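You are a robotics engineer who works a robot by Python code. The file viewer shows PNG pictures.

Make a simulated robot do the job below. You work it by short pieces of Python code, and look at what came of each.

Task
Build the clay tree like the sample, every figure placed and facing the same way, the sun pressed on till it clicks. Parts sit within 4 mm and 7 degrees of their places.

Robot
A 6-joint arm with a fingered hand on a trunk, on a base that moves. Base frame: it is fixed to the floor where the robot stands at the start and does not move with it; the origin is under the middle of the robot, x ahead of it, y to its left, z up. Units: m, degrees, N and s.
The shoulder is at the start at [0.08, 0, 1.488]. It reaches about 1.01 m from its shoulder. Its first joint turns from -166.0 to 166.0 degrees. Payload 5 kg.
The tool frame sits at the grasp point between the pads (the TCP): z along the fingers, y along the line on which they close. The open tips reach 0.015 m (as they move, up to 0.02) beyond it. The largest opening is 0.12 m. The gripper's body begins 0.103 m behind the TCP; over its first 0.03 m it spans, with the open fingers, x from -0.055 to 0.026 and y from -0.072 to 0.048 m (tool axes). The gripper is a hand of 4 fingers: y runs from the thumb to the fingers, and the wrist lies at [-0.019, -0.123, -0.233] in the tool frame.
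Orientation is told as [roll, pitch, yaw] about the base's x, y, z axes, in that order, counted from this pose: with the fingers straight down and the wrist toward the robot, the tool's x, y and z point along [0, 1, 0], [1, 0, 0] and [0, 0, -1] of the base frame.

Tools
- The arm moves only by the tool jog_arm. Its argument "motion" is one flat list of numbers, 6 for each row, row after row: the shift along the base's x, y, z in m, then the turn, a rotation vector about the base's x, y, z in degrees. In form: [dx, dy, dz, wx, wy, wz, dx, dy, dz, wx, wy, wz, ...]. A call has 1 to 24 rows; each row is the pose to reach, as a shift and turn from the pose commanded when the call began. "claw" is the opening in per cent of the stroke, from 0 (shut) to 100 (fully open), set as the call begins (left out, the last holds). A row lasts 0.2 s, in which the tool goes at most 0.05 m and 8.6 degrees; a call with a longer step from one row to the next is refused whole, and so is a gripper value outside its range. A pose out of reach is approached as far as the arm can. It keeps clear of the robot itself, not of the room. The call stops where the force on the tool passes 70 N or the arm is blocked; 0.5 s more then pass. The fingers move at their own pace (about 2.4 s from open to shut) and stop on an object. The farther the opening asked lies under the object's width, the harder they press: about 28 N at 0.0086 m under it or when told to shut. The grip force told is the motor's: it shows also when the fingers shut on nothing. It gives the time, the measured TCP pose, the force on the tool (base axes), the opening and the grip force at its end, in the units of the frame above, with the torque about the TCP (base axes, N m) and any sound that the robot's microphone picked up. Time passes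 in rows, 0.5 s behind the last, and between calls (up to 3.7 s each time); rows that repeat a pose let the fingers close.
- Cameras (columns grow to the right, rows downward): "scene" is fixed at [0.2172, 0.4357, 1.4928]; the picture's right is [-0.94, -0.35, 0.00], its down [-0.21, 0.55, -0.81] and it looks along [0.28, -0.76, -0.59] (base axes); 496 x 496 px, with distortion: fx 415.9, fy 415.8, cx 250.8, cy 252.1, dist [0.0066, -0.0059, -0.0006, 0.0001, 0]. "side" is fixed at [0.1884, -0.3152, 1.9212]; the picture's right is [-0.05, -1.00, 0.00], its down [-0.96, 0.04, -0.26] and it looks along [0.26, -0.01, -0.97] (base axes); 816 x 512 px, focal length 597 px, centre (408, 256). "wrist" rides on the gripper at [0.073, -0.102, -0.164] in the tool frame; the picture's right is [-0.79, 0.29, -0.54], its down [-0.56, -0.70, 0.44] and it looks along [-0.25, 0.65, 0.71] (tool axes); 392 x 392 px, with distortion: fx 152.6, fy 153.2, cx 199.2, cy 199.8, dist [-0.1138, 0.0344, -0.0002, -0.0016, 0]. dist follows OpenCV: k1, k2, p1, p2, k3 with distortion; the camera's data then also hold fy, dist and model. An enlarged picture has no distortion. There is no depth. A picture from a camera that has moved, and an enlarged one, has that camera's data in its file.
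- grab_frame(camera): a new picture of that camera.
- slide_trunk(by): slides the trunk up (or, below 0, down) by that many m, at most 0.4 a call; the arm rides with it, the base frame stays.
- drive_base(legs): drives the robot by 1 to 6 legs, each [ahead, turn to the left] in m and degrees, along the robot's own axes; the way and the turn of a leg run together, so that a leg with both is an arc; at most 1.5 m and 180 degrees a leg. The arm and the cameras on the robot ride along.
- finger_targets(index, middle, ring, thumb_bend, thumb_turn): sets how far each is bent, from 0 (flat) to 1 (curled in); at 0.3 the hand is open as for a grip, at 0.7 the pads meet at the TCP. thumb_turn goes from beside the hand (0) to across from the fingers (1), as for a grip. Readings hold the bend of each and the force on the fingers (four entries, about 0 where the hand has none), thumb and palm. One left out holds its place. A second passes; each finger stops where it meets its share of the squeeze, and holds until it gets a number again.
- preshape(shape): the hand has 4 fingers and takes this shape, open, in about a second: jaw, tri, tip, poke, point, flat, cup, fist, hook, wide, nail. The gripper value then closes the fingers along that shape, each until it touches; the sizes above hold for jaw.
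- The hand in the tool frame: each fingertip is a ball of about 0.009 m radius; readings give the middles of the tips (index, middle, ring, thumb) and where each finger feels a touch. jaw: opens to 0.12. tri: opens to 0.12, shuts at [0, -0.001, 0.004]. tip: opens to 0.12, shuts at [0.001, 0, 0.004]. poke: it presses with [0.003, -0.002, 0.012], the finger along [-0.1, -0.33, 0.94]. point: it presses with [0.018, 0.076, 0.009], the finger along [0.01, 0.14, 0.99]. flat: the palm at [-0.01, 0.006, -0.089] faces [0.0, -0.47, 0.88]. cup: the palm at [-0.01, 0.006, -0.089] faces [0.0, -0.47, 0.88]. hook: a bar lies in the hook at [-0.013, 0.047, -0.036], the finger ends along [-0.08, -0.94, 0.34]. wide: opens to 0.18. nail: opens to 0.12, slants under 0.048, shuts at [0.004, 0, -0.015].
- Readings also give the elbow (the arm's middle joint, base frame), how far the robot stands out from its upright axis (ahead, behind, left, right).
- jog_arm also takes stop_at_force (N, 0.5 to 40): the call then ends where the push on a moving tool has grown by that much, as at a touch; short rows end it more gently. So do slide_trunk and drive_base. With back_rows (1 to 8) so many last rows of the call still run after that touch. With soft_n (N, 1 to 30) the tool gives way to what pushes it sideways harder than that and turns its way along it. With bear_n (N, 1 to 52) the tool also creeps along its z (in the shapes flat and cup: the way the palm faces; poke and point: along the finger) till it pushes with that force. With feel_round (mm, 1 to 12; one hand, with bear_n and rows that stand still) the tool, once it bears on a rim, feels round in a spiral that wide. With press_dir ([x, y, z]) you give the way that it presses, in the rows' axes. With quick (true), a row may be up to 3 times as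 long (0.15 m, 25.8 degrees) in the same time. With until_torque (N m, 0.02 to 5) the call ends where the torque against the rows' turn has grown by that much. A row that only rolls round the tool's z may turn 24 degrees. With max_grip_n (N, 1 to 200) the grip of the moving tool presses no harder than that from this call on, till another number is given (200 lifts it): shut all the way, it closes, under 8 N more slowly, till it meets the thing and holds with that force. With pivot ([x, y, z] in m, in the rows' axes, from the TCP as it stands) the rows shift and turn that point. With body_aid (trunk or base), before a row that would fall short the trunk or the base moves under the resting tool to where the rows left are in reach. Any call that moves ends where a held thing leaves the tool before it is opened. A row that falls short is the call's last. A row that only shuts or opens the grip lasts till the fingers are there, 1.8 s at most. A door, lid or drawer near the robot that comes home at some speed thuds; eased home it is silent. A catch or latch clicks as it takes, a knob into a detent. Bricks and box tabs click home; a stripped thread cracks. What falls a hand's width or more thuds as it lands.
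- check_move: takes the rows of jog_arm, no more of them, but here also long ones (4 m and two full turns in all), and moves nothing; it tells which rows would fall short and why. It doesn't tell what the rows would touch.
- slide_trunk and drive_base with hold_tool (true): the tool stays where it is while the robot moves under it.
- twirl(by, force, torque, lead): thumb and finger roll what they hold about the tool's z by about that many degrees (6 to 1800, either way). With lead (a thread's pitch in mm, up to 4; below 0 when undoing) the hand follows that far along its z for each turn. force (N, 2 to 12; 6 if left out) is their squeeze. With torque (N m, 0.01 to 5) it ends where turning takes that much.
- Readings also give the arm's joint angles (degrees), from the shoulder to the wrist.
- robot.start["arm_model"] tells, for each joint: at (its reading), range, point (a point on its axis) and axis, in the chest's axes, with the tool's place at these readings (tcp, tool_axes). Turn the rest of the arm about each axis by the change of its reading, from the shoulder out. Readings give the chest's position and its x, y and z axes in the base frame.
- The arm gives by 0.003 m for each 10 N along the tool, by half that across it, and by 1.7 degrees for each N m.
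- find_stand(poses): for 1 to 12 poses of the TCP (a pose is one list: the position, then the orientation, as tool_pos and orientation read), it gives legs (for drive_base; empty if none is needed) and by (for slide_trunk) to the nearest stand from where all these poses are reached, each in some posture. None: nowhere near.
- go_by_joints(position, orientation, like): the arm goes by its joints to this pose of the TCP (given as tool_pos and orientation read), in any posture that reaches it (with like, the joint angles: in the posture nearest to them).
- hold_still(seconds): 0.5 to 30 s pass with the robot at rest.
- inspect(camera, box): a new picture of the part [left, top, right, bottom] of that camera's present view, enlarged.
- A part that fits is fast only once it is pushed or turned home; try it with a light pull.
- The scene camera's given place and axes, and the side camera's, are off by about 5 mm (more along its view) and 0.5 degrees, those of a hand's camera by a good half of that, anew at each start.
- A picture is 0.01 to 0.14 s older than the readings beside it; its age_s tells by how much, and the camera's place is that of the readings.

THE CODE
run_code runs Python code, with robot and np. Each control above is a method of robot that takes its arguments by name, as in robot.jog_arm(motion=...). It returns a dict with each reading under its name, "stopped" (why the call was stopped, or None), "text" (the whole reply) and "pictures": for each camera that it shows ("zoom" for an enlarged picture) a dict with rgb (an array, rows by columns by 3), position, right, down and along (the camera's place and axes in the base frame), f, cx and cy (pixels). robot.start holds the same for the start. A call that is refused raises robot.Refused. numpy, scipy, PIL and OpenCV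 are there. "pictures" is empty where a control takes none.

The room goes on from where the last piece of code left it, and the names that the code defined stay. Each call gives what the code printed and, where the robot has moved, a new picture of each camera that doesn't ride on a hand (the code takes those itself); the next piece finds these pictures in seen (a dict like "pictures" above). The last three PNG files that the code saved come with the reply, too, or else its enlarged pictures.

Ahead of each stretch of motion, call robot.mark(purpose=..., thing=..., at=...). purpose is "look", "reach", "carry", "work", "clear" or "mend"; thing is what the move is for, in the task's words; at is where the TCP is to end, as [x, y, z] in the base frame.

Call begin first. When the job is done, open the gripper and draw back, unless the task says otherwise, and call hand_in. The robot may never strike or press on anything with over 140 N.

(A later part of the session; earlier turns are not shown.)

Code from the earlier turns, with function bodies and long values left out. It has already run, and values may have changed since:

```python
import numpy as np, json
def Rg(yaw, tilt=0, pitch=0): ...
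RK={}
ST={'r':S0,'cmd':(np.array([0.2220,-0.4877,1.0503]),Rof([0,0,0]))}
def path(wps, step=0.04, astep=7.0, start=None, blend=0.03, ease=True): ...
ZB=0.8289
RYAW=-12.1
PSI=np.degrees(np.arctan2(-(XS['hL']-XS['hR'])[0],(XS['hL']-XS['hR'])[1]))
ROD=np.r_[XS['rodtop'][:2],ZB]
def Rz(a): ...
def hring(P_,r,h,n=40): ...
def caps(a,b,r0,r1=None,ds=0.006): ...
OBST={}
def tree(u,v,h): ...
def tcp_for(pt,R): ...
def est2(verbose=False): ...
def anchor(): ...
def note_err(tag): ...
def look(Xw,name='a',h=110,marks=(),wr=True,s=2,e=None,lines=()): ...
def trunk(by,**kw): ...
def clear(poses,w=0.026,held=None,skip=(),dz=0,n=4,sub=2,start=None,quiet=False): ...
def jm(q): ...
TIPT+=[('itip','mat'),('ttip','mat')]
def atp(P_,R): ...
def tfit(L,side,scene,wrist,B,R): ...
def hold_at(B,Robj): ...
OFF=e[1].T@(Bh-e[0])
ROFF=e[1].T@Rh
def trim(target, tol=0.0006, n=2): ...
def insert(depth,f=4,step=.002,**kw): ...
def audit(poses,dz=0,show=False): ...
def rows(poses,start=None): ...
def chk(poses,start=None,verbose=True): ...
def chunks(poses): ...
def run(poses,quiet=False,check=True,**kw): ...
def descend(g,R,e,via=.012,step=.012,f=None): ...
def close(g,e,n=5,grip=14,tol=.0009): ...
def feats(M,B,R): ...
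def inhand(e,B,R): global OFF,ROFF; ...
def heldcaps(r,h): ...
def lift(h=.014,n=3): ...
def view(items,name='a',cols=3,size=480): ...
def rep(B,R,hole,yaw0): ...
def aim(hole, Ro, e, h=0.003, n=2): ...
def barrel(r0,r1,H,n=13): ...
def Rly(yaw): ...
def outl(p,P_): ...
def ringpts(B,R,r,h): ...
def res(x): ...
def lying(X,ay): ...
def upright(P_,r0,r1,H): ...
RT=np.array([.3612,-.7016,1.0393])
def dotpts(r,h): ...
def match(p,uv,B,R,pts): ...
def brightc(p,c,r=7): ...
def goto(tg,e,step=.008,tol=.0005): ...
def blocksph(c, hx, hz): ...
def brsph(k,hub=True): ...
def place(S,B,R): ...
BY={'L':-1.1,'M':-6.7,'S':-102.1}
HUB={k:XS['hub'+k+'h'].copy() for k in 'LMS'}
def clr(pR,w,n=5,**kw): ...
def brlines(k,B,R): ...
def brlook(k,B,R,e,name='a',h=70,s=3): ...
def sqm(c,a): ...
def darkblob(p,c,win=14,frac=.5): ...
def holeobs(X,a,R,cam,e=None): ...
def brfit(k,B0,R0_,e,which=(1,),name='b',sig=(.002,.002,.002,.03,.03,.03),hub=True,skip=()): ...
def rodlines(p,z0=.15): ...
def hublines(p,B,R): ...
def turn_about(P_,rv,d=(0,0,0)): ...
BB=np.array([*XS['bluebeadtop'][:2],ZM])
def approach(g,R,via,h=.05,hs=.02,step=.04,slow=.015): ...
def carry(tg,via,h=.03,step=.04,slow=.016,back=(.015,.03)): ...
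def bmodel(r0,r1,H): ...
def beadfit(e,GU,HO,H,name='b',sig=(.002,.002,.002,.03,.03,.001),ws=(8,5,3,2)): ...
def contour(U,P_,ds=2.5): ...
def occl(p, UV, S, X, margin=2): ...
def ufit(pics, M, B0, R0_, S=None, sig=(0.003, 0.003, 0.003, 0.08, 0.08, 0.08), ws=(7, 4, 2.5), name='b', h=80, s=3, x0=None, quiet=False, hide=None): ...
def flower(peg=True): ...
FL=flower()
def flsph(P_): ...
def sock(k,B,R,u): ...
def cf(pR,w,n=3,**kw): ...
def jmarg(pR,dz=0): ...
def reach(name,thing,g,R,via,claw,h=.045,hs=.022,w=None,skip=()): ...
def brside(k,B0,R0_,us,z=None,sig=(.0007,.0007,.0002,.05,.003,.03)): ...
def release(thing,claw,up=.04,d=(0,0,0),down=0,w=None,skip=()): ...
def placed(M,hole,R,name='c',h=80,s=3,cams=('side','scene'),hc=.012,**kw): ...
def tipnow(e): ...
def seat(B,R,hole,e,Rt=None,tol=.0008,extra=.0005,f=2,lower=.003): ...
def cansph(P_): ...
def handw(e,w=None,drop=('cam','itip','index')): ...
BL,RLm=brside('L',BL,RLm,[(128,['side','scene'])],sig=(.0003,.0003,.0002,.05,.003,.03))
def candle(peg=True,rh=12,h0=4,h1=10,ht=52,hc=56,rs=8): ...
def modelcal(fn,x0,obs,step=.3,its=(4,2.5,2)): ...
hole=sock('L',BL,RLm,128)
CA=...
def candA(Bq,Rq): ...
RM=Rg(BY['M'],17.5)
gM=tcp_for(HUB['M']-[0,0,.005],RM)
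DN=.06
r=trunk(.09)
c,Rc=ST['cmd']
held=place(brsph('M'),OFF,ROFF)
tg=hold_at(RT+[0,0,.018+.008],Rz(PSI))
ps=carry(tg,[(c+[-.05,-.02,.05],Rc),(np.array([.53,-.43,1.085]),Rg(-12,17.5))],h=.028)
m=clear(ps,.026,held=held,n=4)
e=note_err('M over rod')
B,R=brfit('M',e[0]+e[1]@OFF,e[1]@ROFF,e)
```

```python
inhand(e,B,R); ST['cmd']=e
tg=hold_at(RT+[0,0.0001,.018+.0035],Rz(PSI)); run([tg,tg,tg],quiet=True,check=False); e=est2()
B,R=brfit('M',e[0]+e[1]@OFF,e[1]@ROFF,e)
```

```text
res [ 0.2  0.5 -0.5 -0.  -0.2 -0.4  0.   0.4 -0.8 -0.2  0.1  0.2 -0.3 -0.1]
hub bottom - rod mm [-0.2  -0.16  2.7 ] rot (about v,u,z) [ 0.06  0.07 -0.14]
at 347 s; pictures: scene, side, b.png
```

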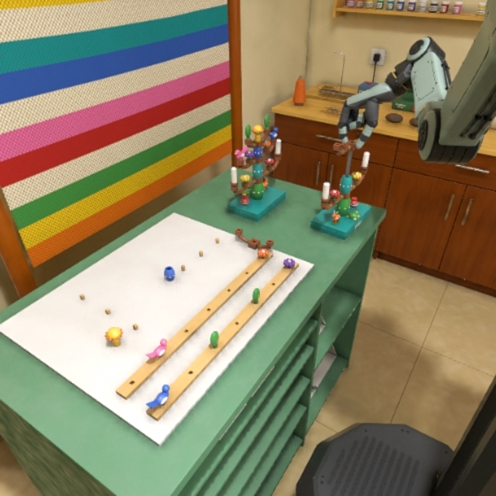

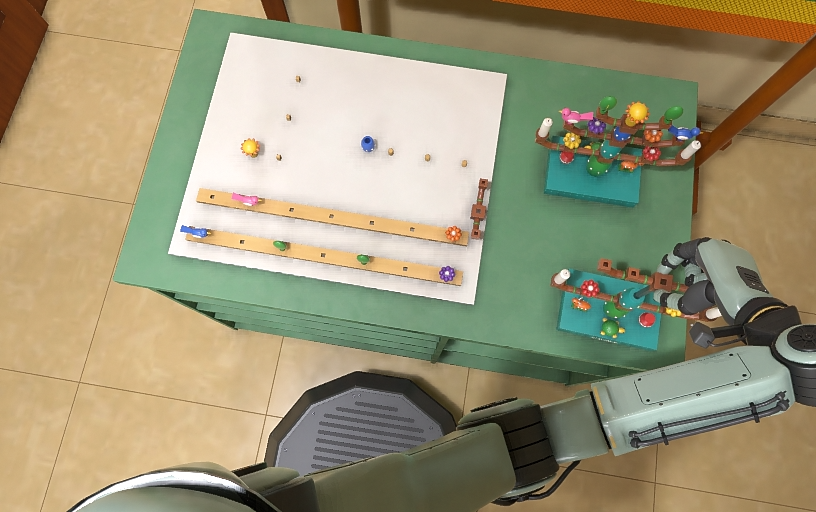

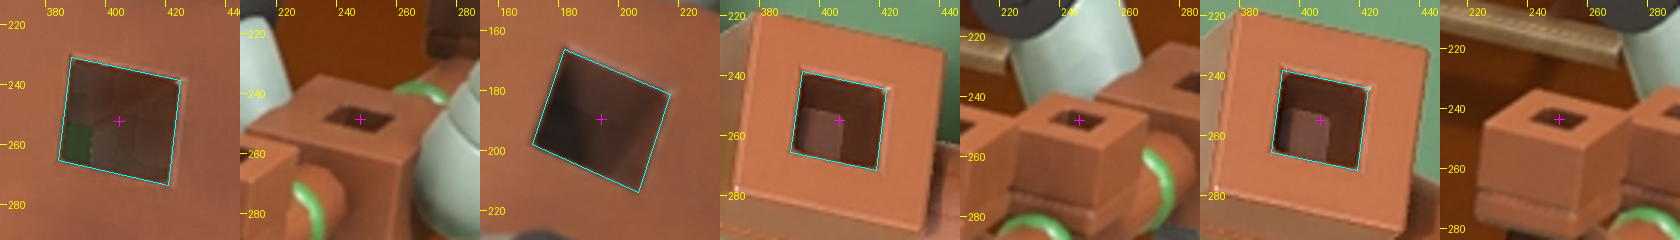

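```python
inhand(e,B,R); dz=B[2]-.018-(ZB+.1258); low=(e[0]-[0,0,dz],e[1])
print(cf(low,.026,6,dz=-dz,held=place(brsph('M',False),OFF,ROFF)))
r=trunk(-(dz+.001),stop_at_force=4); e=est2()
B,R=brfit('M',e[0]+e[1]@OFF,e[1]@ROFF,e,hub=False,sig=(.0005,.0005,.001,.05,.03,.03)); print('hub top h',(B-ROD)*1e3)
Lk=look(B,'a',140,e=e,s=2)
```

```text
held-tealP 4 itip-tealP 5 ttip-tealP 7 itip-rod 8 held-rod 8 curl-rod 9
t 352.9 stop None p [ 0.3594 -0.7042  0.972 ] o [16.4, 0.3, -15.3] p-cmd mm [-1.4 -1.3 -0.3] F [-0.3, 0.0, 0.1] w 0.0233 g 14.0 q [65.8, 28.1, 0.0, 81.3, 40.1, -100.0, -45.5] chest [0.0165, -0.1904, 1.4552]
    ['touch: [[0.0023, 0.0135, 0.0035], -, -, [0.0003, -0.0135, 0.0023]]']
res [-0.3  0.3 -0.3 -0.2 -0.1  0.1 -0.3 -0.3]
hub bottom - rod mm [ -0.17  -0.09 -83.19] rot (about v,u,z) [ 0.02 -0.18  0.57]
hub top h [ -0.2107  -0.1081 143.8844]
at 353 s; pictures: scene, side, b.png, a.png
```

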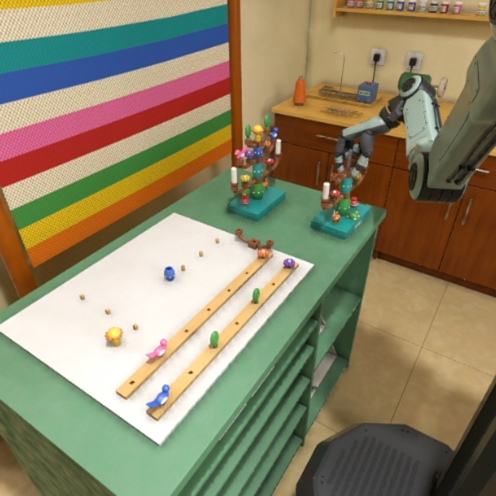

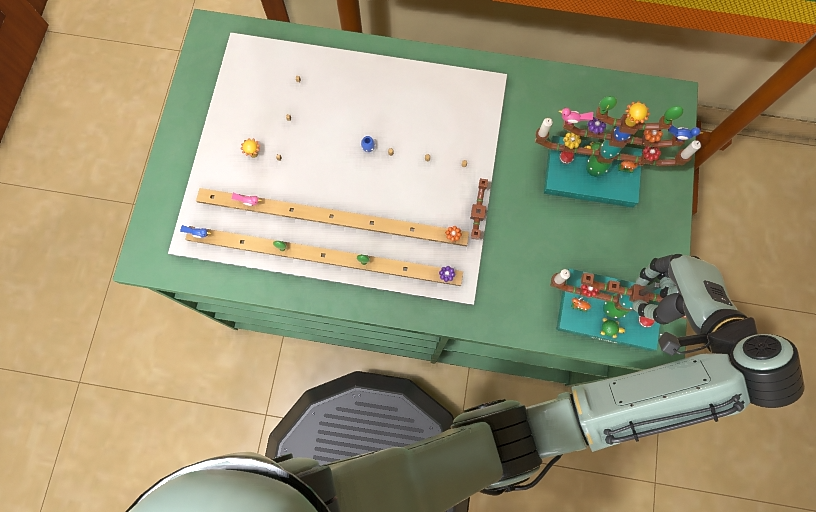

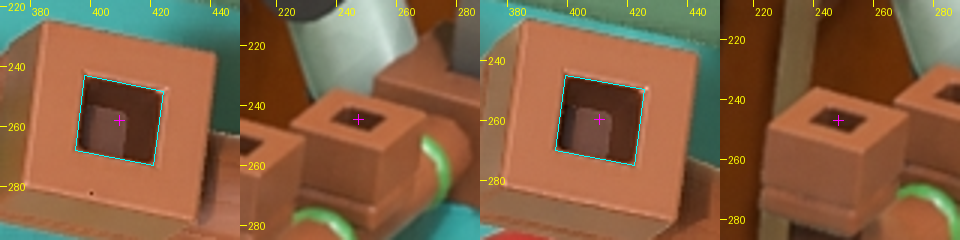

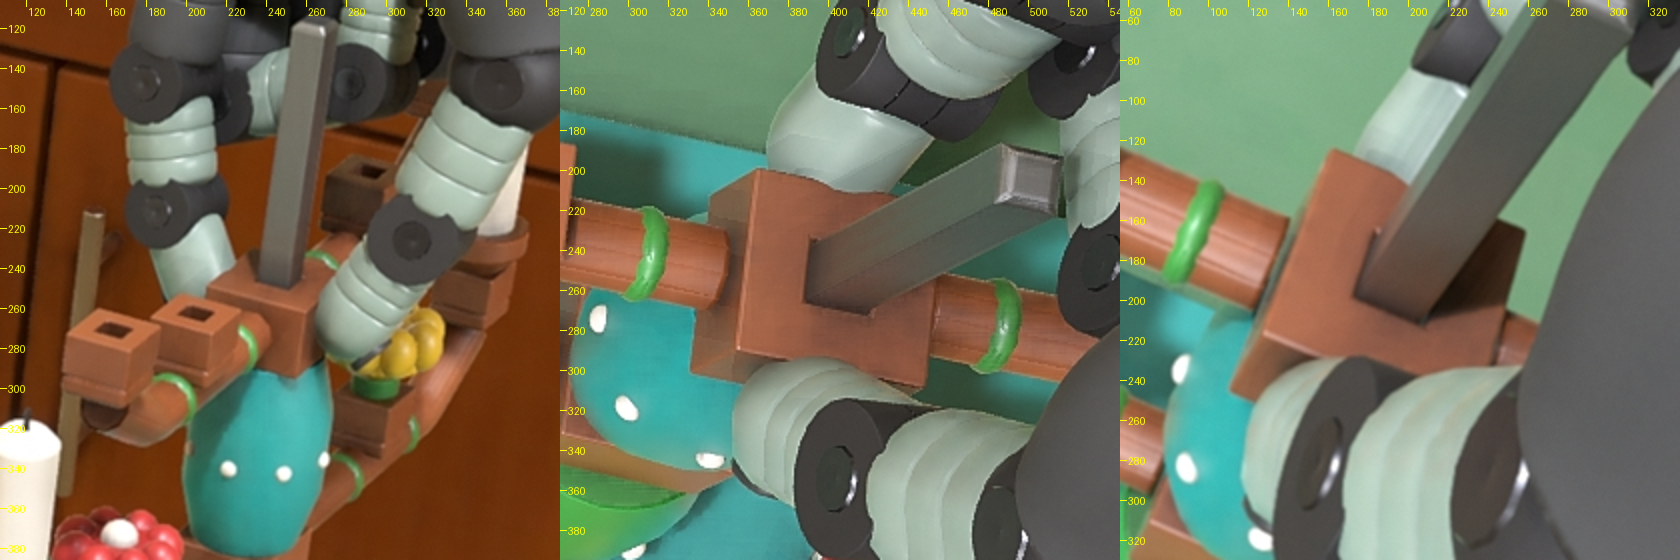

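```python
BM,RMm=B,R; c,Rc=ST['cmd']
robot.mark(purpose='clear',thing='medium branch',at=list(map(float,c+[0,0,.095])))
run([(c,Rc)],claw=36,check=False,quiet=True); trunk(.095); OBST['MP']=place(brsph('M'),BM,RMm)
anchor(); c,Rc=ST['cmd']
Rp=Rg(-20,19); g=tcp_for(BB+[0,0,.0185],Rp); Rq=Rg(-25,19)
print('pick',cf((g,Rp),.044,4),'| place',cf((tcp_for(tree(0,0,.144+.0185),Rq),Rq),.04,4,dz=-.07))
e=reach('blue bead','blue bead',g,Rp,[(c+[.02,.05,.012],Rc),(np.array([.54,-.45,1.03]),Rg(-18,18))],38,h=.045,hs=.028)
Lk=look(BB+[0,0,.02],'a',110,e=e,lines=[hring(BB,10.2,34)])
BM,RMm=brside('M',BM,RMm,[(u,['side']) for u in(-94,-48,48,94)],sig=(.0003,.0003,.0002,.05,.003,.03))
```

```text
t 356.3 stop None p [ 0.3592 -0.7043  1.066 ] o [16.4, 0.3, -15.3] p-cmd mm [-1.6 -1.4 -1.3] F [0.6, 0.0, 0.6] w 0.0448 g 0.1 q [65.8, 28.1, 0.0, 81.1, 40.1, -99.9, -45.6] chest [0.0153, -0.1912, 1.5503]
pick ttip-bluebead 8 itip-bluebead 8 itip-mat 9 ttip-mat 10 | place curl-rod 11 ttip-rod 15 itip-rod 15 itip-MP 16
clearance [('itip-bluebead', 15, 18), ('ttip-bluebead', 16, 18), ('itip-rod', 27, 0), ('ttip-rod', 28, 0)]
rows 20 margin 13.4 at 1 qmin [   0.    7.   56.   13. -102.  -43.] qmax [ 65.  26. 105.  40. -35.   9.] maxstep 8.0
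t 360.5 stop None p [ 0.7143 -0.2565  0.8624] o [18.9, -0.1, -20.2] p-cmd mm [0.8 1.2 2.6] F [0.3, -0.1, 0.2] w 0.0467 g 0.0 q [0.2, 16.5, 0.0, 63.9, 14.4, -41.1, 7.6] chest [0.0156, -0.1907, 1.5503]
    ["joints allow a turn about the tool's z of: [90.0, -60.0]"]
screw shift mm [0.22 1.09 0.12]
above blue bead est-cmd mm [1.1 2.3 2.1] deg [-0.15 -0.1  -0.2 ]
res [-0.1  0.2 -0.1 -0.  -0.  -0.1 -0.   0.3]
M hub top [ -0.1  -0.2 143.9] rot (about v,u,z) [ 0.   -0.16  0.45]
at 361 s; pictures: scene, side, a.png
```

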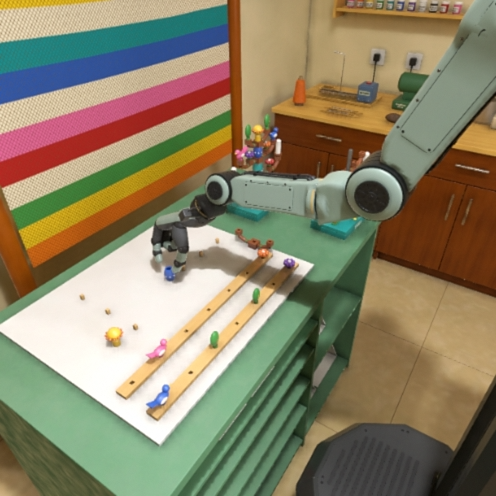

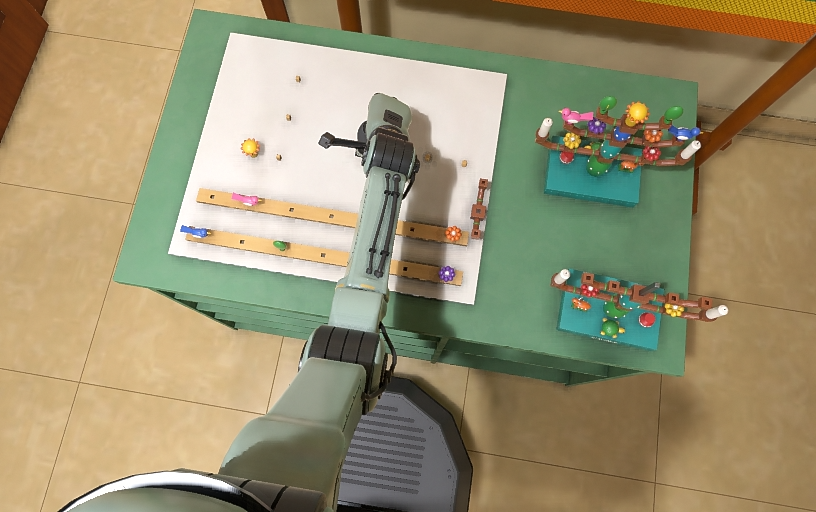

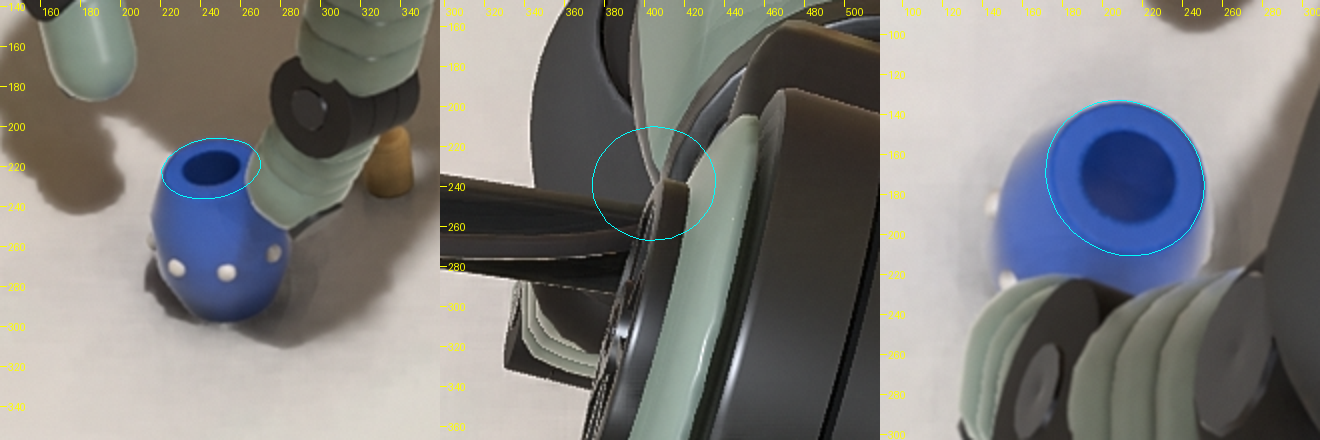

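```python
OBST['MP']=place(brsph('M'),BM,RMm)
e=descend(g,Rp,e); e=close(g,e,n=6)
Lk=look(BB+[0,0,.02],'c',110,e=e,lines=[hring(BB,10.2,34)])
inhand(e,BB,Rz(-10)); del OBST['bluebead']
robot.mark(purpose='carry',thing='blue bead',at=list(map(float,tree(0,0,.167))))
lift(.018,3); assert ST['r']['grasp_force']>12.5
c,Rc=ST['cmd']; tg=hold_at(RT+[0,0,.009],Rz(PSI-2))
ps=carry(tg,[(c+[0,-.005,.05],Rc),(np.array([.53,-.45,1.08]),Rg(-24,19))])
held=np.array([[*(OFF+ROFF@[0,0,h]),.014] for h in(.012,.022)])
m=clear(ps,.024,held=held); assert audit(ps) and m>.003; run(ps); e=note_err('blue over rod')
BU,BHO=bmodel(10.4,14,34); B,R,Lk=beadfit(e,BU,BHO,.034)
```

```text
screw shift mm [0.21 0.35 0.11]
at grasp est-cmd mm [ 0.9 -0.6  0.1] deg [-0.1  -0.07 -0.17]
t 364.1 stop None p [ 0.7139 -0.2592  0.8324] o [18.9, -0.1, -20.2] p-cmd mm [ 1.1 -2.   0.6] F [0.4, 0.8, 0.3] w 0.0224 g 13.7 q [0.5, 18.4, 0.0, 55.7, 16.8, -35.2, 4.4] chest [0.0154, -0.1908, 1.5503]
    ['mean force: [-0.05, 0.04, 0.07]', 'touch: [[0.0018, 0.0128, 0.0047], -, -, [-0.0023, -0.0132, 0.0034]]', "joints allow a turn about the tool's z of: [80.0, -40.0]"]
[0.0024, 0.0186, 0.0052] [-0.0006, -0.021, 0.0037] [11.9, 0.1, 0.1, 0.1, 12.0, 0.0]
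grip 13.7 0.0206 [12.2, 0.0, 0.1, 0.0, 12.1, 0.0]
clearance [('held-rod', 5, 20), ('ttip-rod', 22, 20), ('itip-rod', 22, 20), ('held-mat', 34, 0)]
rows 22 margin 15.5 at 16 qmin [   1.    6.   69.   14. -100.  -34.] qmax [ 66.  25. 114.  39. -46.   8.] maxstep 8.0
t 369.7 stop None p [ 0.3584 -0.703   1.071 ] o [18.9, -0.2, -27.2] p-cmd mm [-3.2  1.3  0.2] F [-0.4, -0.6, -0.5] w 0.0216 g 13.7 q [66.8, 24.7, 0.0, 86.6, 39.5, -96.1, -34.8] chest [0.0154, -0.1909, 1.5503]
    ['touch: [[0.0021, 0.0133, 0.0049], -, -, [-0.0006, -0.0126, 0.0035]]', "joints allow a turn about the tool's z of: [100.0, -80.0]"]
screw shift mm [ 1.09 -0.41  0.45]
blue over rod est-cmd mm [-2.3  0.4  0.6] deg [-0.   -0.1   0.17]
shift mm [ 1.04 -0.83 -0.8 ] rot [ 0.1  0.9 -0. ] res [-0.4, 0.0, 0.3, 0.5, 0.4]
bottom-rod mm [-1.2 -0.4  8.8] axis [ 0.8 -0.1]
at 370 s; pictures: scene, side, c.png, a.png, b.png
```

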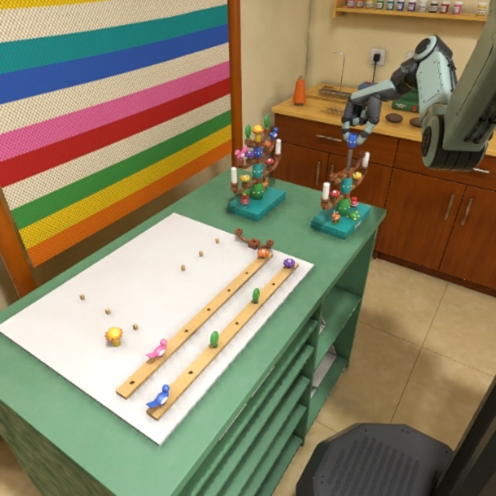

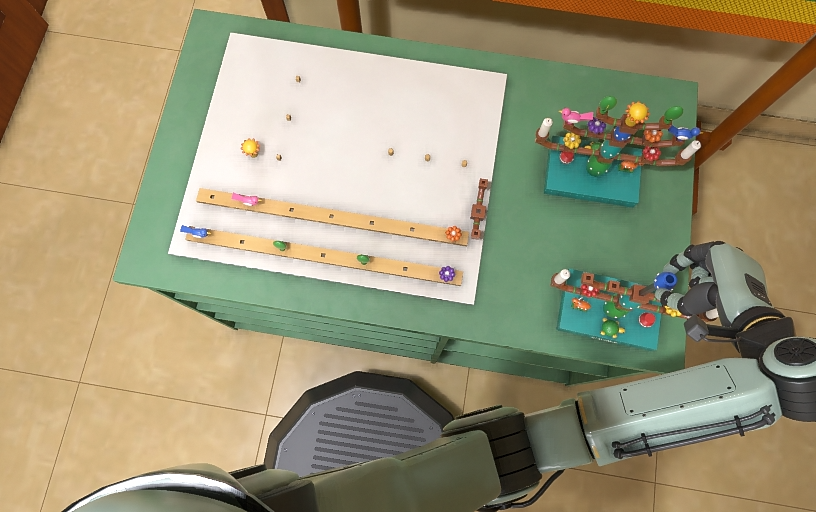

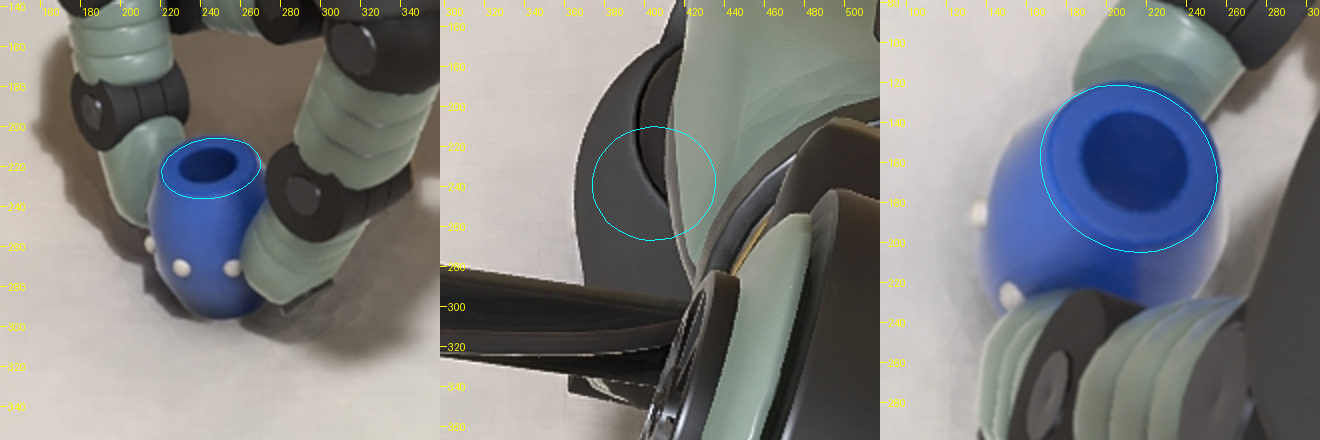

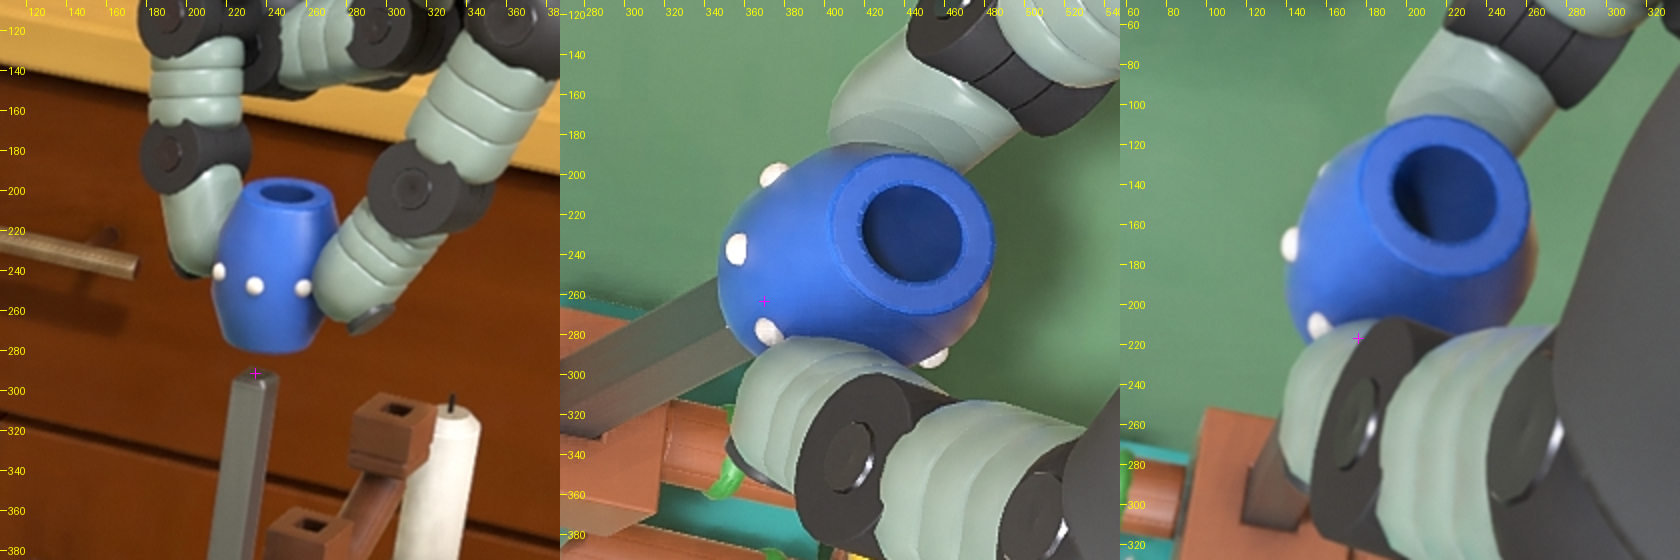

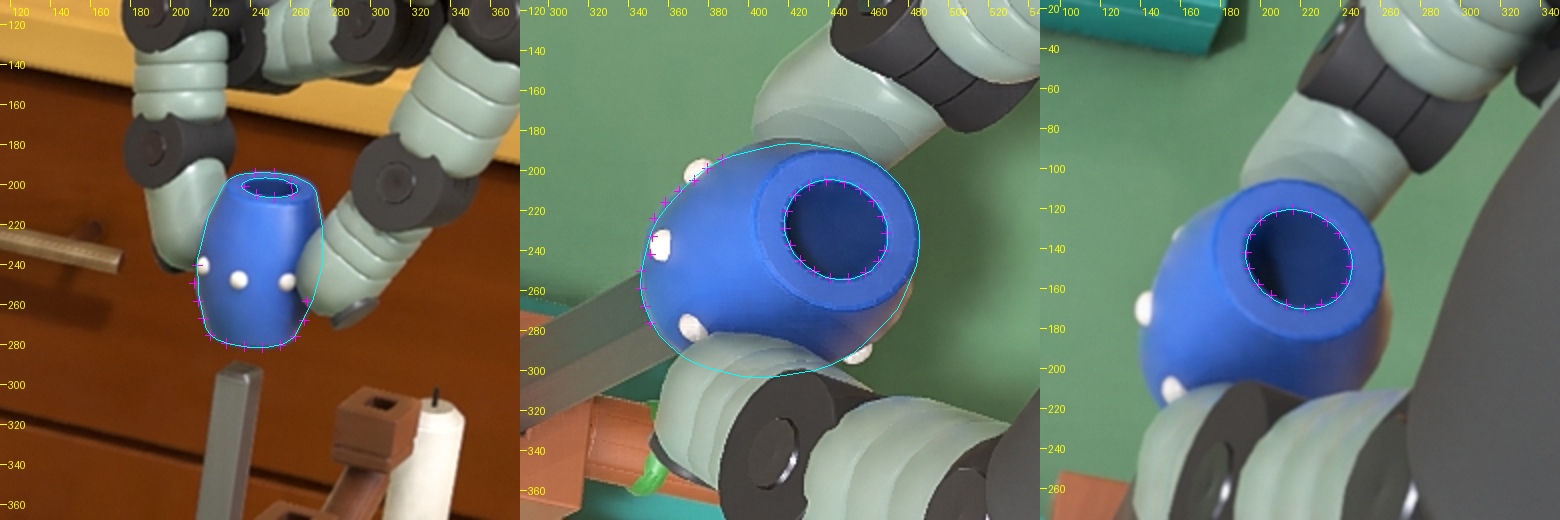

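```python
inhand(e,B,R); ST['cmd']=e
tg=(e[0]+[.001,.0004,0],e[1]); run([tg,tg],quiet=True,check=False); e=est2()
B,R,Lk=beadfit(e,BU,BHO,.034,ws=(4,2),sig=(.001,.001,.001,.01,.01,.001))
if np.hypot(*(B+R@[0,0,.012]-RT)[:2])<.0008:
    inhand(e,B,R); dz=B[2]-BM[2]; r=trunk(-(dz+.001),stop_at_force=4); e=est2(); print('bottom h',((e[0]+e[1]@OFF-ROD)*1e3).round(1))
    Lk=look(tree(0,0,.16),'a',140,e=e,s=2,lines=[hring(ROD,10.2,144),hring(ROD,10.2,178)])
```

```text
shift mm [-0.    0.29  0.67] rot [ 0.  -0.3  0. ] res [-0.3, 0.5, 0.2, 0.4, 0.6]
bottom-rod mm [-0.7 -0.3  8.2] axis [ 0.5 -0.1]
t 375.6 stop None p [ 0.3595 -0.7038  0.9967] o [18.8, -0.3, -27.3] p-cmd mm [-0.8 -0.3 -0.3] F [0.5, 0.2, 0.7] w 0.0211 g 14.2 q [66.6, 24.7, 0.0, 86.7, 39.3, -96.0, -34.6] chest [0.016, -0.1901, 1.4756]
    ['touch: [[0.0017, 0.0136, 0.0052], -, -, [0.0004, -0.0135, 0.0026]]']
bottom h [  0.1  -0.2 144.1]
at 376 s; pictures: scene, side, b.png, a.png
```

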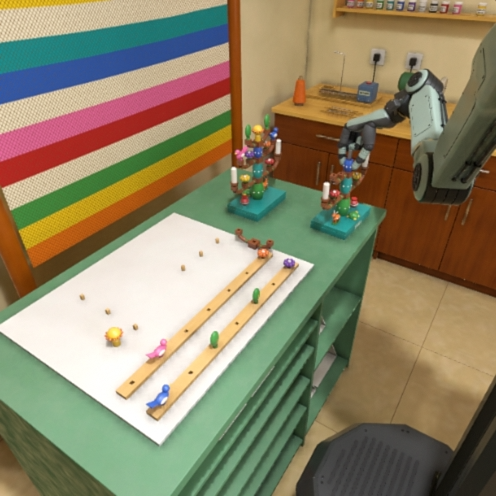

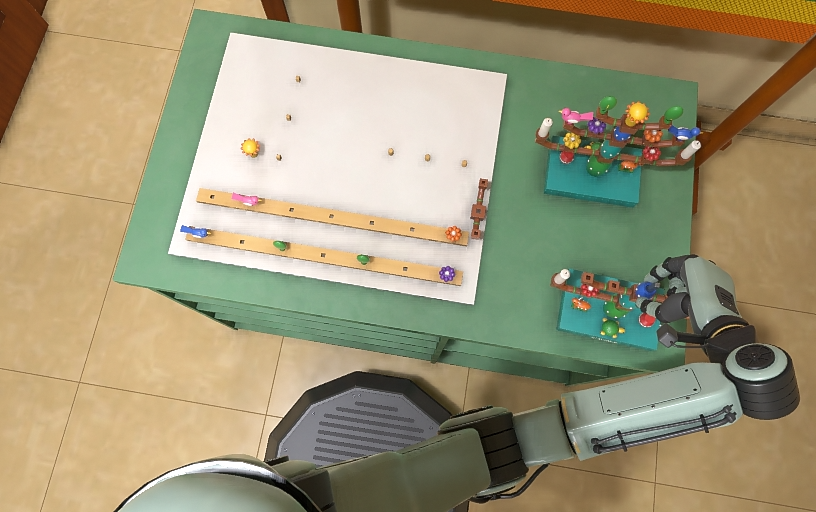

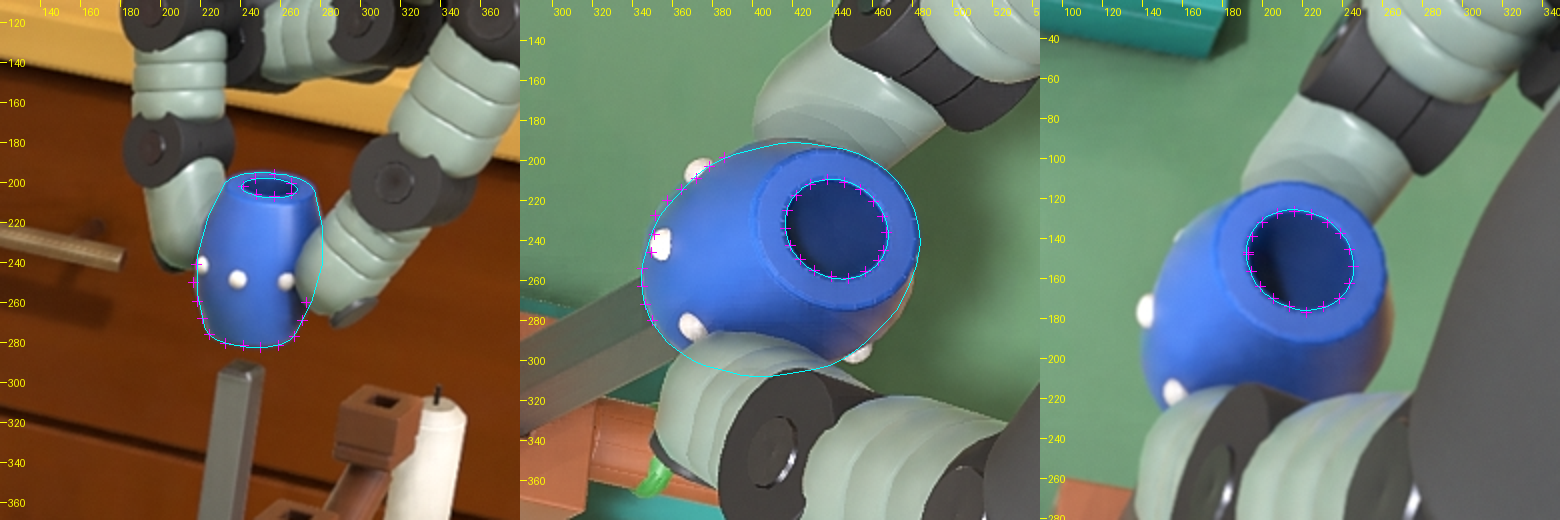

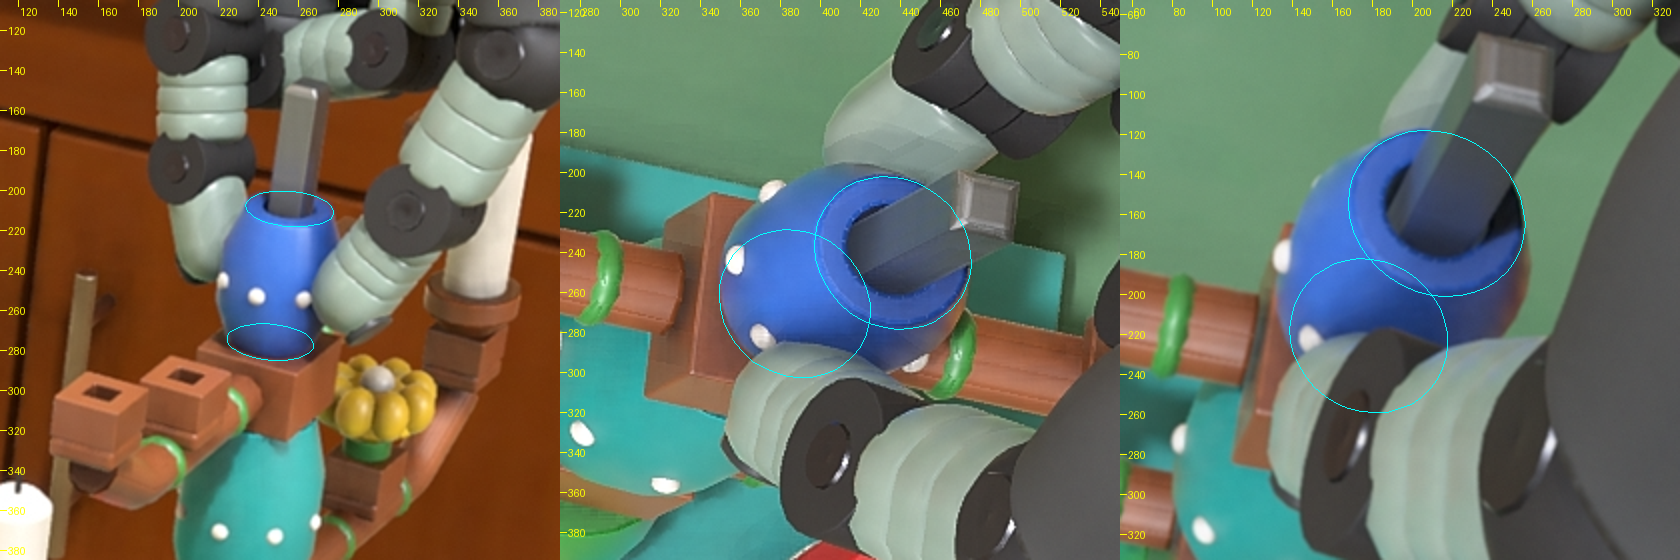

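```python
OBST['blueP']=upright(tree(0,0,.144),.0105,.014,.034); OBST['rod']=caps(ROD,RT-[0,0,.004],.0056,ds=.004)
DZ=.072
for k,u,tilts in(('orange',48,(-35,-25,-15)),('purple',-48,(-10,0,10))):
  for dy in(-67.5,-22.5,22.5,67.5):
    for tilt in tilts:
        R=Rg(RYAW+dy,tilt); a=(tcp_for(RK[k]+[0,0,.0155],R),R); R=Rg(PSI+dy,tilt); b=(tcp_for(sock('M',BM,RMm,u)+[0,0,.0155],R),R)
        print(k,dy,tilt,'| pick',jmarg(a,DZ),cf(a,.046,2,dz=DZ,skip=(k,('itip','rack1'),('ttip','rack1'),('itip','rack2'),('ttip','rack2'))+tuple(TIPT)),'| place',jmarg(b,DZ),cf(b,.042,dz=DZ))
```

```text
orange -67.5 -35 | pick 26 itip-S -5 index-S 5 | place 24 ttip-MP 0 itip-blueP 0 itip-rod 8
orange -67.5 -25 | pick 28 itip-S -5 index-S 3 | place 26 itip-blueP 0 ttip-MP 1 itip-rod 8
orange -67.5 -15 | pick 27 itip-S -5 index-S 1 | place 26 itip-blueP 0 ttip-MP 2 curl-rod 4
orange -22.5 -35 | pick 20 itip-S 14 index-S 24 | place 17 itip-MP 16 ttip-MP 17 itip-blueP 22
orange -22.5 -25 | pick 17 itip-S 14 index-S 24 | place 18 itip-MP 16 ttip-MP 17 itip-blueP 22
orange -22.5 -15 | pick 14 itip-S 14 ttip-purple 23 | place 20 curl-rod 13 itip-MP 16 ttip-MP 17
orange 22.5 -35 | pick 7 thumb-purple 12 ttip-purple 14 | place 16 itip-MP 17 ttip-MP 17 index-MP 21
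orange 22.5 -25 | pick 9 thumb-purple 15 ttip-purple 16 | place 21 itip-MP 17 ttip-MP 17 ttip-blueP 23
orange 22.5 -15 | pick 13 thumb-purple 17 ttip-purple 19 | place 27 itip-MP 17 ttip-MP 17 curl-rod 22
orange 67.5 -35 | pick 14 ttip-S -0 thumb-S 13 | place 15 ttip-blueP 0 itip-MP 1 index-MP 6
orange 67.5 -25 | pick 19 ttip-S -0 thumb-S 11 | place 10 ttip-blueP 0 itip-MP 2 index-MP 8
orange 67.5 -15 | pick 24 ttip-S -1 thumb-S 9 | place 5 ttip-blueP 0 itip-MP 2 thumb-rod 6
purple -67.5 -10 | pick 13 index-rack2 26 thumb-rack2 26 | place 33 thumb-rod -7 ttip-rod -2 ttip-blueP -1
purple -67.5 0 | pick 7 index-rack2 26 thumb-rack2 26 | place 31 thumb-rod -0 ttip-blueP 1 ttip-rod 2
purple -67.5 10 | pick 2 index-rack2 26 thumb-rack2 26 | place 29 ttip-blueP 1 itip-MP 3 thumb-rod 5
purple -22.5 -10 | pick 2 index-orange 20 itip-orange 21 | place 32 itip-MP 16 ttip-MP 17 ttip-blueP 23
purple -22.5 0 | pick 2 index-orange 22 itip-orange 23 | place 35 itip-MP 16 ttip-MP 17 ttip-blueP 23
purple -22.5 10 | pick 2 index-orange 24 itip-orange 24 | place 35 itip-MP 16 ttip-MP 17 ttip-blueP 23
purple 22.5 -10 | pick 5 itip-orange 26 index-orange 26 | place 26 itip-MP 17 ttip-MP 17 itip-blueP 23
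purple 22.5 0 | pick 9 index-orange 24 itip-orange 25 | place 22 itip-MP 16 ttip-MP 17 itip-blueP 23
purple 22.5 10 | pick 14 index-orange 22 itip-orange 23 | place 20 itip-MP 16 ttip-MP 17 itip-blueP 23
purple 67.5 -10 | pick 17 index-rack2 24 thumb-rack2 28 | place 10 index-rod -8 itip-blueP -0 itip-rod -0
purple 67.5 0 | pick 23 index-rack2 25 thumb-rack2 29 | place 11 index-rod -1 itip-blueP 1 ttip-MP 2
purple 67.5 10 | pick 19 index-rack2 25 curl-orange 27 | place -99 itip-blueP 1 ttip-MP 2 index-rod 5
at 376 s; pictures: none, as the robot has not moved
```

```python
c,Rc=ST['cmd']; robot.mark(purpose='clear',thing='blue bead',at=list(map(float,c+[0,0,DZ])))
run([(c,Rc)],claw=35,check=False,quiet=True); trunk(DZ); anchor(); c,Rc=ST['cmd']
Rp=Rg(RYAW-22.5,-24); g=tcp_for(RK['orange']+[0,0,.0158],Rp)
e=reach('orange','orange flower',g,Rp,[(c+[.02,.04,.012],Rg(-28,14)),(np.array([.47,-.52,1.03]),Rg(-32,-10))],39)
Lk=look(RK['orange']+[0,0,.015],'a',110,e=e,lines=[hring(RK['orange'],15.5,15.5)])
BM,RMm=brside('M',BM,RMm,[(u,['side']) for u in(-94,-48,48,94)],sig=(.0003,.0003,.0002,.05,.003,.03))
```

```text
t 378.7 stop None p [ 0.3596 -0.7033  1.0672] o [18.8, -0.3, -27.3] p-cmd mm [-0.7  0.2 -1.8] F [-0.6, -0.3, 0.1] w 0.0415 g 0.1 q [66.7, 24.6, 0.0, 86.9, 39.4, -96.1, -34.6] chest [0.0168, -0.1904, 1.5458]
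clearance [('itip-orange', 15, 13), ('ttip-orange', 15, 13), ('itip-S', 21, 13), ('itip-rod', 29, 0)]
rows 15 margin 13.5 at 8 qmin [  0.  -3.  83. -38. -96. -33.] qmax [ 65.  22. 117.  38. -59.  28.] maxstep 10.0
t 381.9 stop None p [ 0.5167 -0.4141  0.8635] o [-24.1, -0.5, -34.9] p-cmd mm [-1.5  0.3  2.3] F [0.4, 0.5, 0.7] w 0.0451 g 0.1 q [0.2, -0.5, 0.0, 87.7, -37.5, -62.5, 25.8] chest [0.0168, -0.1902, 1.5459]
    ["joints allow a turn about the tool's z of: [90.0, -150.0]"]
screw shift mm [ 0.15 -0.48  0.08]
above orange est-cmd mm [ 0.3 -0.1  2.6] deg [-0.3  -0.32 -0.31]
res [ 0.   0.1  0.1  0.   0.1 -0.1  0.   0.2]
M hub top [ -0.   -0.2 143.9] rot (about v,u,z) [-0.03 -0.16  0.42]
at 382 s; pictures: scene, side, a.png
```

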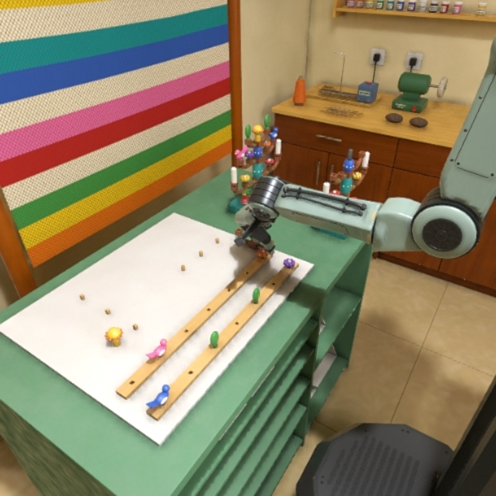

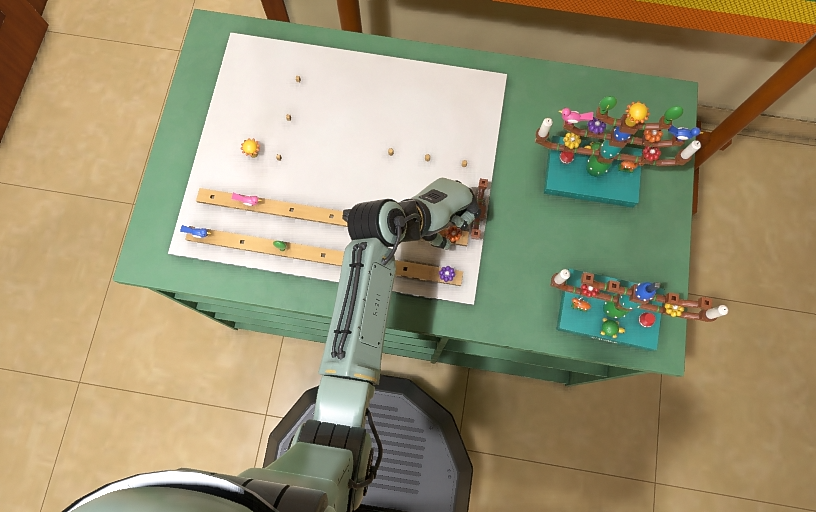

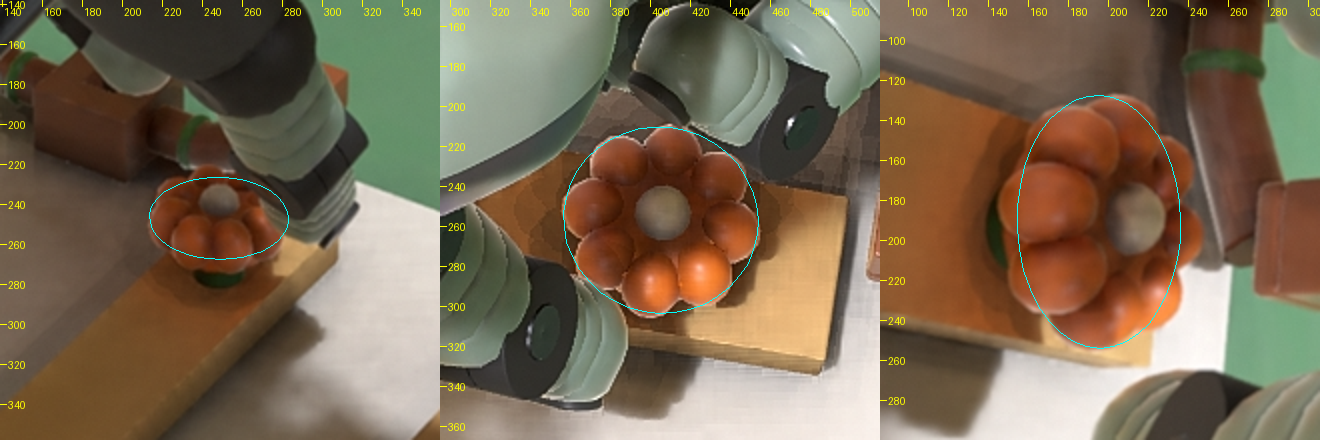

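```python
def take(k,thing,M,g,Rp,e,hole,hc=.015,cams=('wrist',),sig=(.002,.002,.00005,.04,.04,.08),n=6):
    e=descend(g,Rp,e); e=close(g,e,n=n)
    Lk=look(RK[k]+[0,0,hc],'c',90,e=e,s=2)
    B,R=ufit({c:Lk[c] for c in cams},M,RK[k],Rz(RYAW),S=handw(e),sig=sig,name=None)
    inhand(e,B,R); del OBST[k]
    robot.mark(purpose='carry',thing=thing,at=list(map(float,hole+[0,0,.02]))); lift(.014,3); assert ST['r']['grasp_force']>12.5; return e
def over(M,hole,Rt,via,held,back,h=.035,hc=.005,S=None,cams=('scene','side','wrist'),hh=90,w=.024,sig=(.002,.002,.002,.06,.06,.06),mn=.003):
    tg=hold_at(hole+[0,0,.0085+.007],Rt); ps=carry(tg,via,h=h,back=back)
    m=clear(ps,w,held=held,n=5); assert audit(ps) and m>mn
    run(ps); e=note_err('over socket'); B0=e[0]+e[1]@OFF; Ro=e[1]@ROFF
    global Lk; Lk=look(B0+[0,0,hc],'a',hh,e=e,s=3 if hh<=90 else 2,marks=[hole])
    B,R=ufit({c:Lk[c] for c in cams},M,B0,Ro,S=handw(e) if S is None else np.r_[handw(e),S],sig=sig,h=hh); rep(B,R,hole,np.degrees(np.arctan2(Rt[1,0],Rt[0,0]))); return e,B,R
hole=sock('M',BM,RMm,48)
e=take('orange','orange flower',flower(False),g,Rp,e,hole,cams=('wrist','side')); c,Rc=ST['cmd']
e,B,R=over(FL,hole,Rz(PSI),[(c+[0,0,.06],Rc),(np.array([.45,-.54,1.04]),Rc)],heldcaps(.016,.024),(.022,.018))
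```

```text
screw shift mm [-0.14 -0.32 -0.03]
at grasp est-cmd mm [-0.9 -1.7 -0.1] deg [-0.16 -0.28 -0.28]
t 384.4 stop None p [ 0.518  -0.4154  0.8393] o [-24.0, -0.3, -34.9] p-cmd mm [-1.  -2.4  0. ] F [0.5, 0.3, -0.3] w 0.0252 g 13.5 q [0.3, 0.2, 0.0, 82.8, -38.9, -59.0, 28.7] chest [0.0168, -0.1901, 1.5458]
    ['mean force: [0.48, -0.37, 0.19]', 'touch: [[0.0019, 0.0111, 0.0048], -, -, [-0.0007, -0.0157, 0.0032]]', "joints allow a turn about the tool's z of: [80.0, -140.0]"]
[0.0019, 0.0184, 0.0057] [-0.0004, -0.0237, 0.0031] [12.4, 0.1, 0.0, 0.0, 11.7, 0.2]
shift mm [-1.02  1.22  0.  ] rot [0.6 0.8 1.3] res [(125, -0.4, 0.8), (88, -0.5, 0.6)]
grip 13.7 0.0251 [12.3, 0.1, 0.0, 0.1, 12.4, 0.0]
clearance [('held-MP', 6, 13), ('held-blueP', 20, 13), ('held-S', 20, 0), ('held-rack1', 23, 0), ('ttip-MP', 23, 13)]
rows 15 margin 13.6 at 3 qmin [  1.  -2.  93. -36. -78. -23.] qmax [ 42.   4. 117. -10. -66.  22.] maxstep 6.0
t 388.9 stop None p [ 0.3756 -0.653   1.0185] o [-24.0, -1.8, -39.6] p-cmd mm [ 0.2  3.3 -0.4] F [0.1, 0.5, 0.3] w 0.0251 g 13.4 q [41.8, 2.1, 0.0, 110.6, -10.5, -69.1, -21.5] chest [0.0164, -0.1901, 1.5459]
    ['touch: [[0.0016, 0.012, 0.0047], -, -, [-0.0001, -0.0156, 0.0027]]', "joints allow a turn about the tool's z of: [120.0, -90.0]"]
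screw shift mm [-0.16 -0.26  0.06]
over socket est-cmd mm [0.4 2.8 0.3] deg [-0.26 -0.3  -0.32]
shift mm [0.31 0.69 0.47] rot [ 0.2 -0.4 -1.2] res [(57, 0.4, 0.7), (127, -0.2, 0.5)]
tip-hole mm [1.  3.4 7.8] rot err [-0.1 -0.6 -1.6]
at 389 s; pictures: scene, side, c.png, a.png, b.png
```

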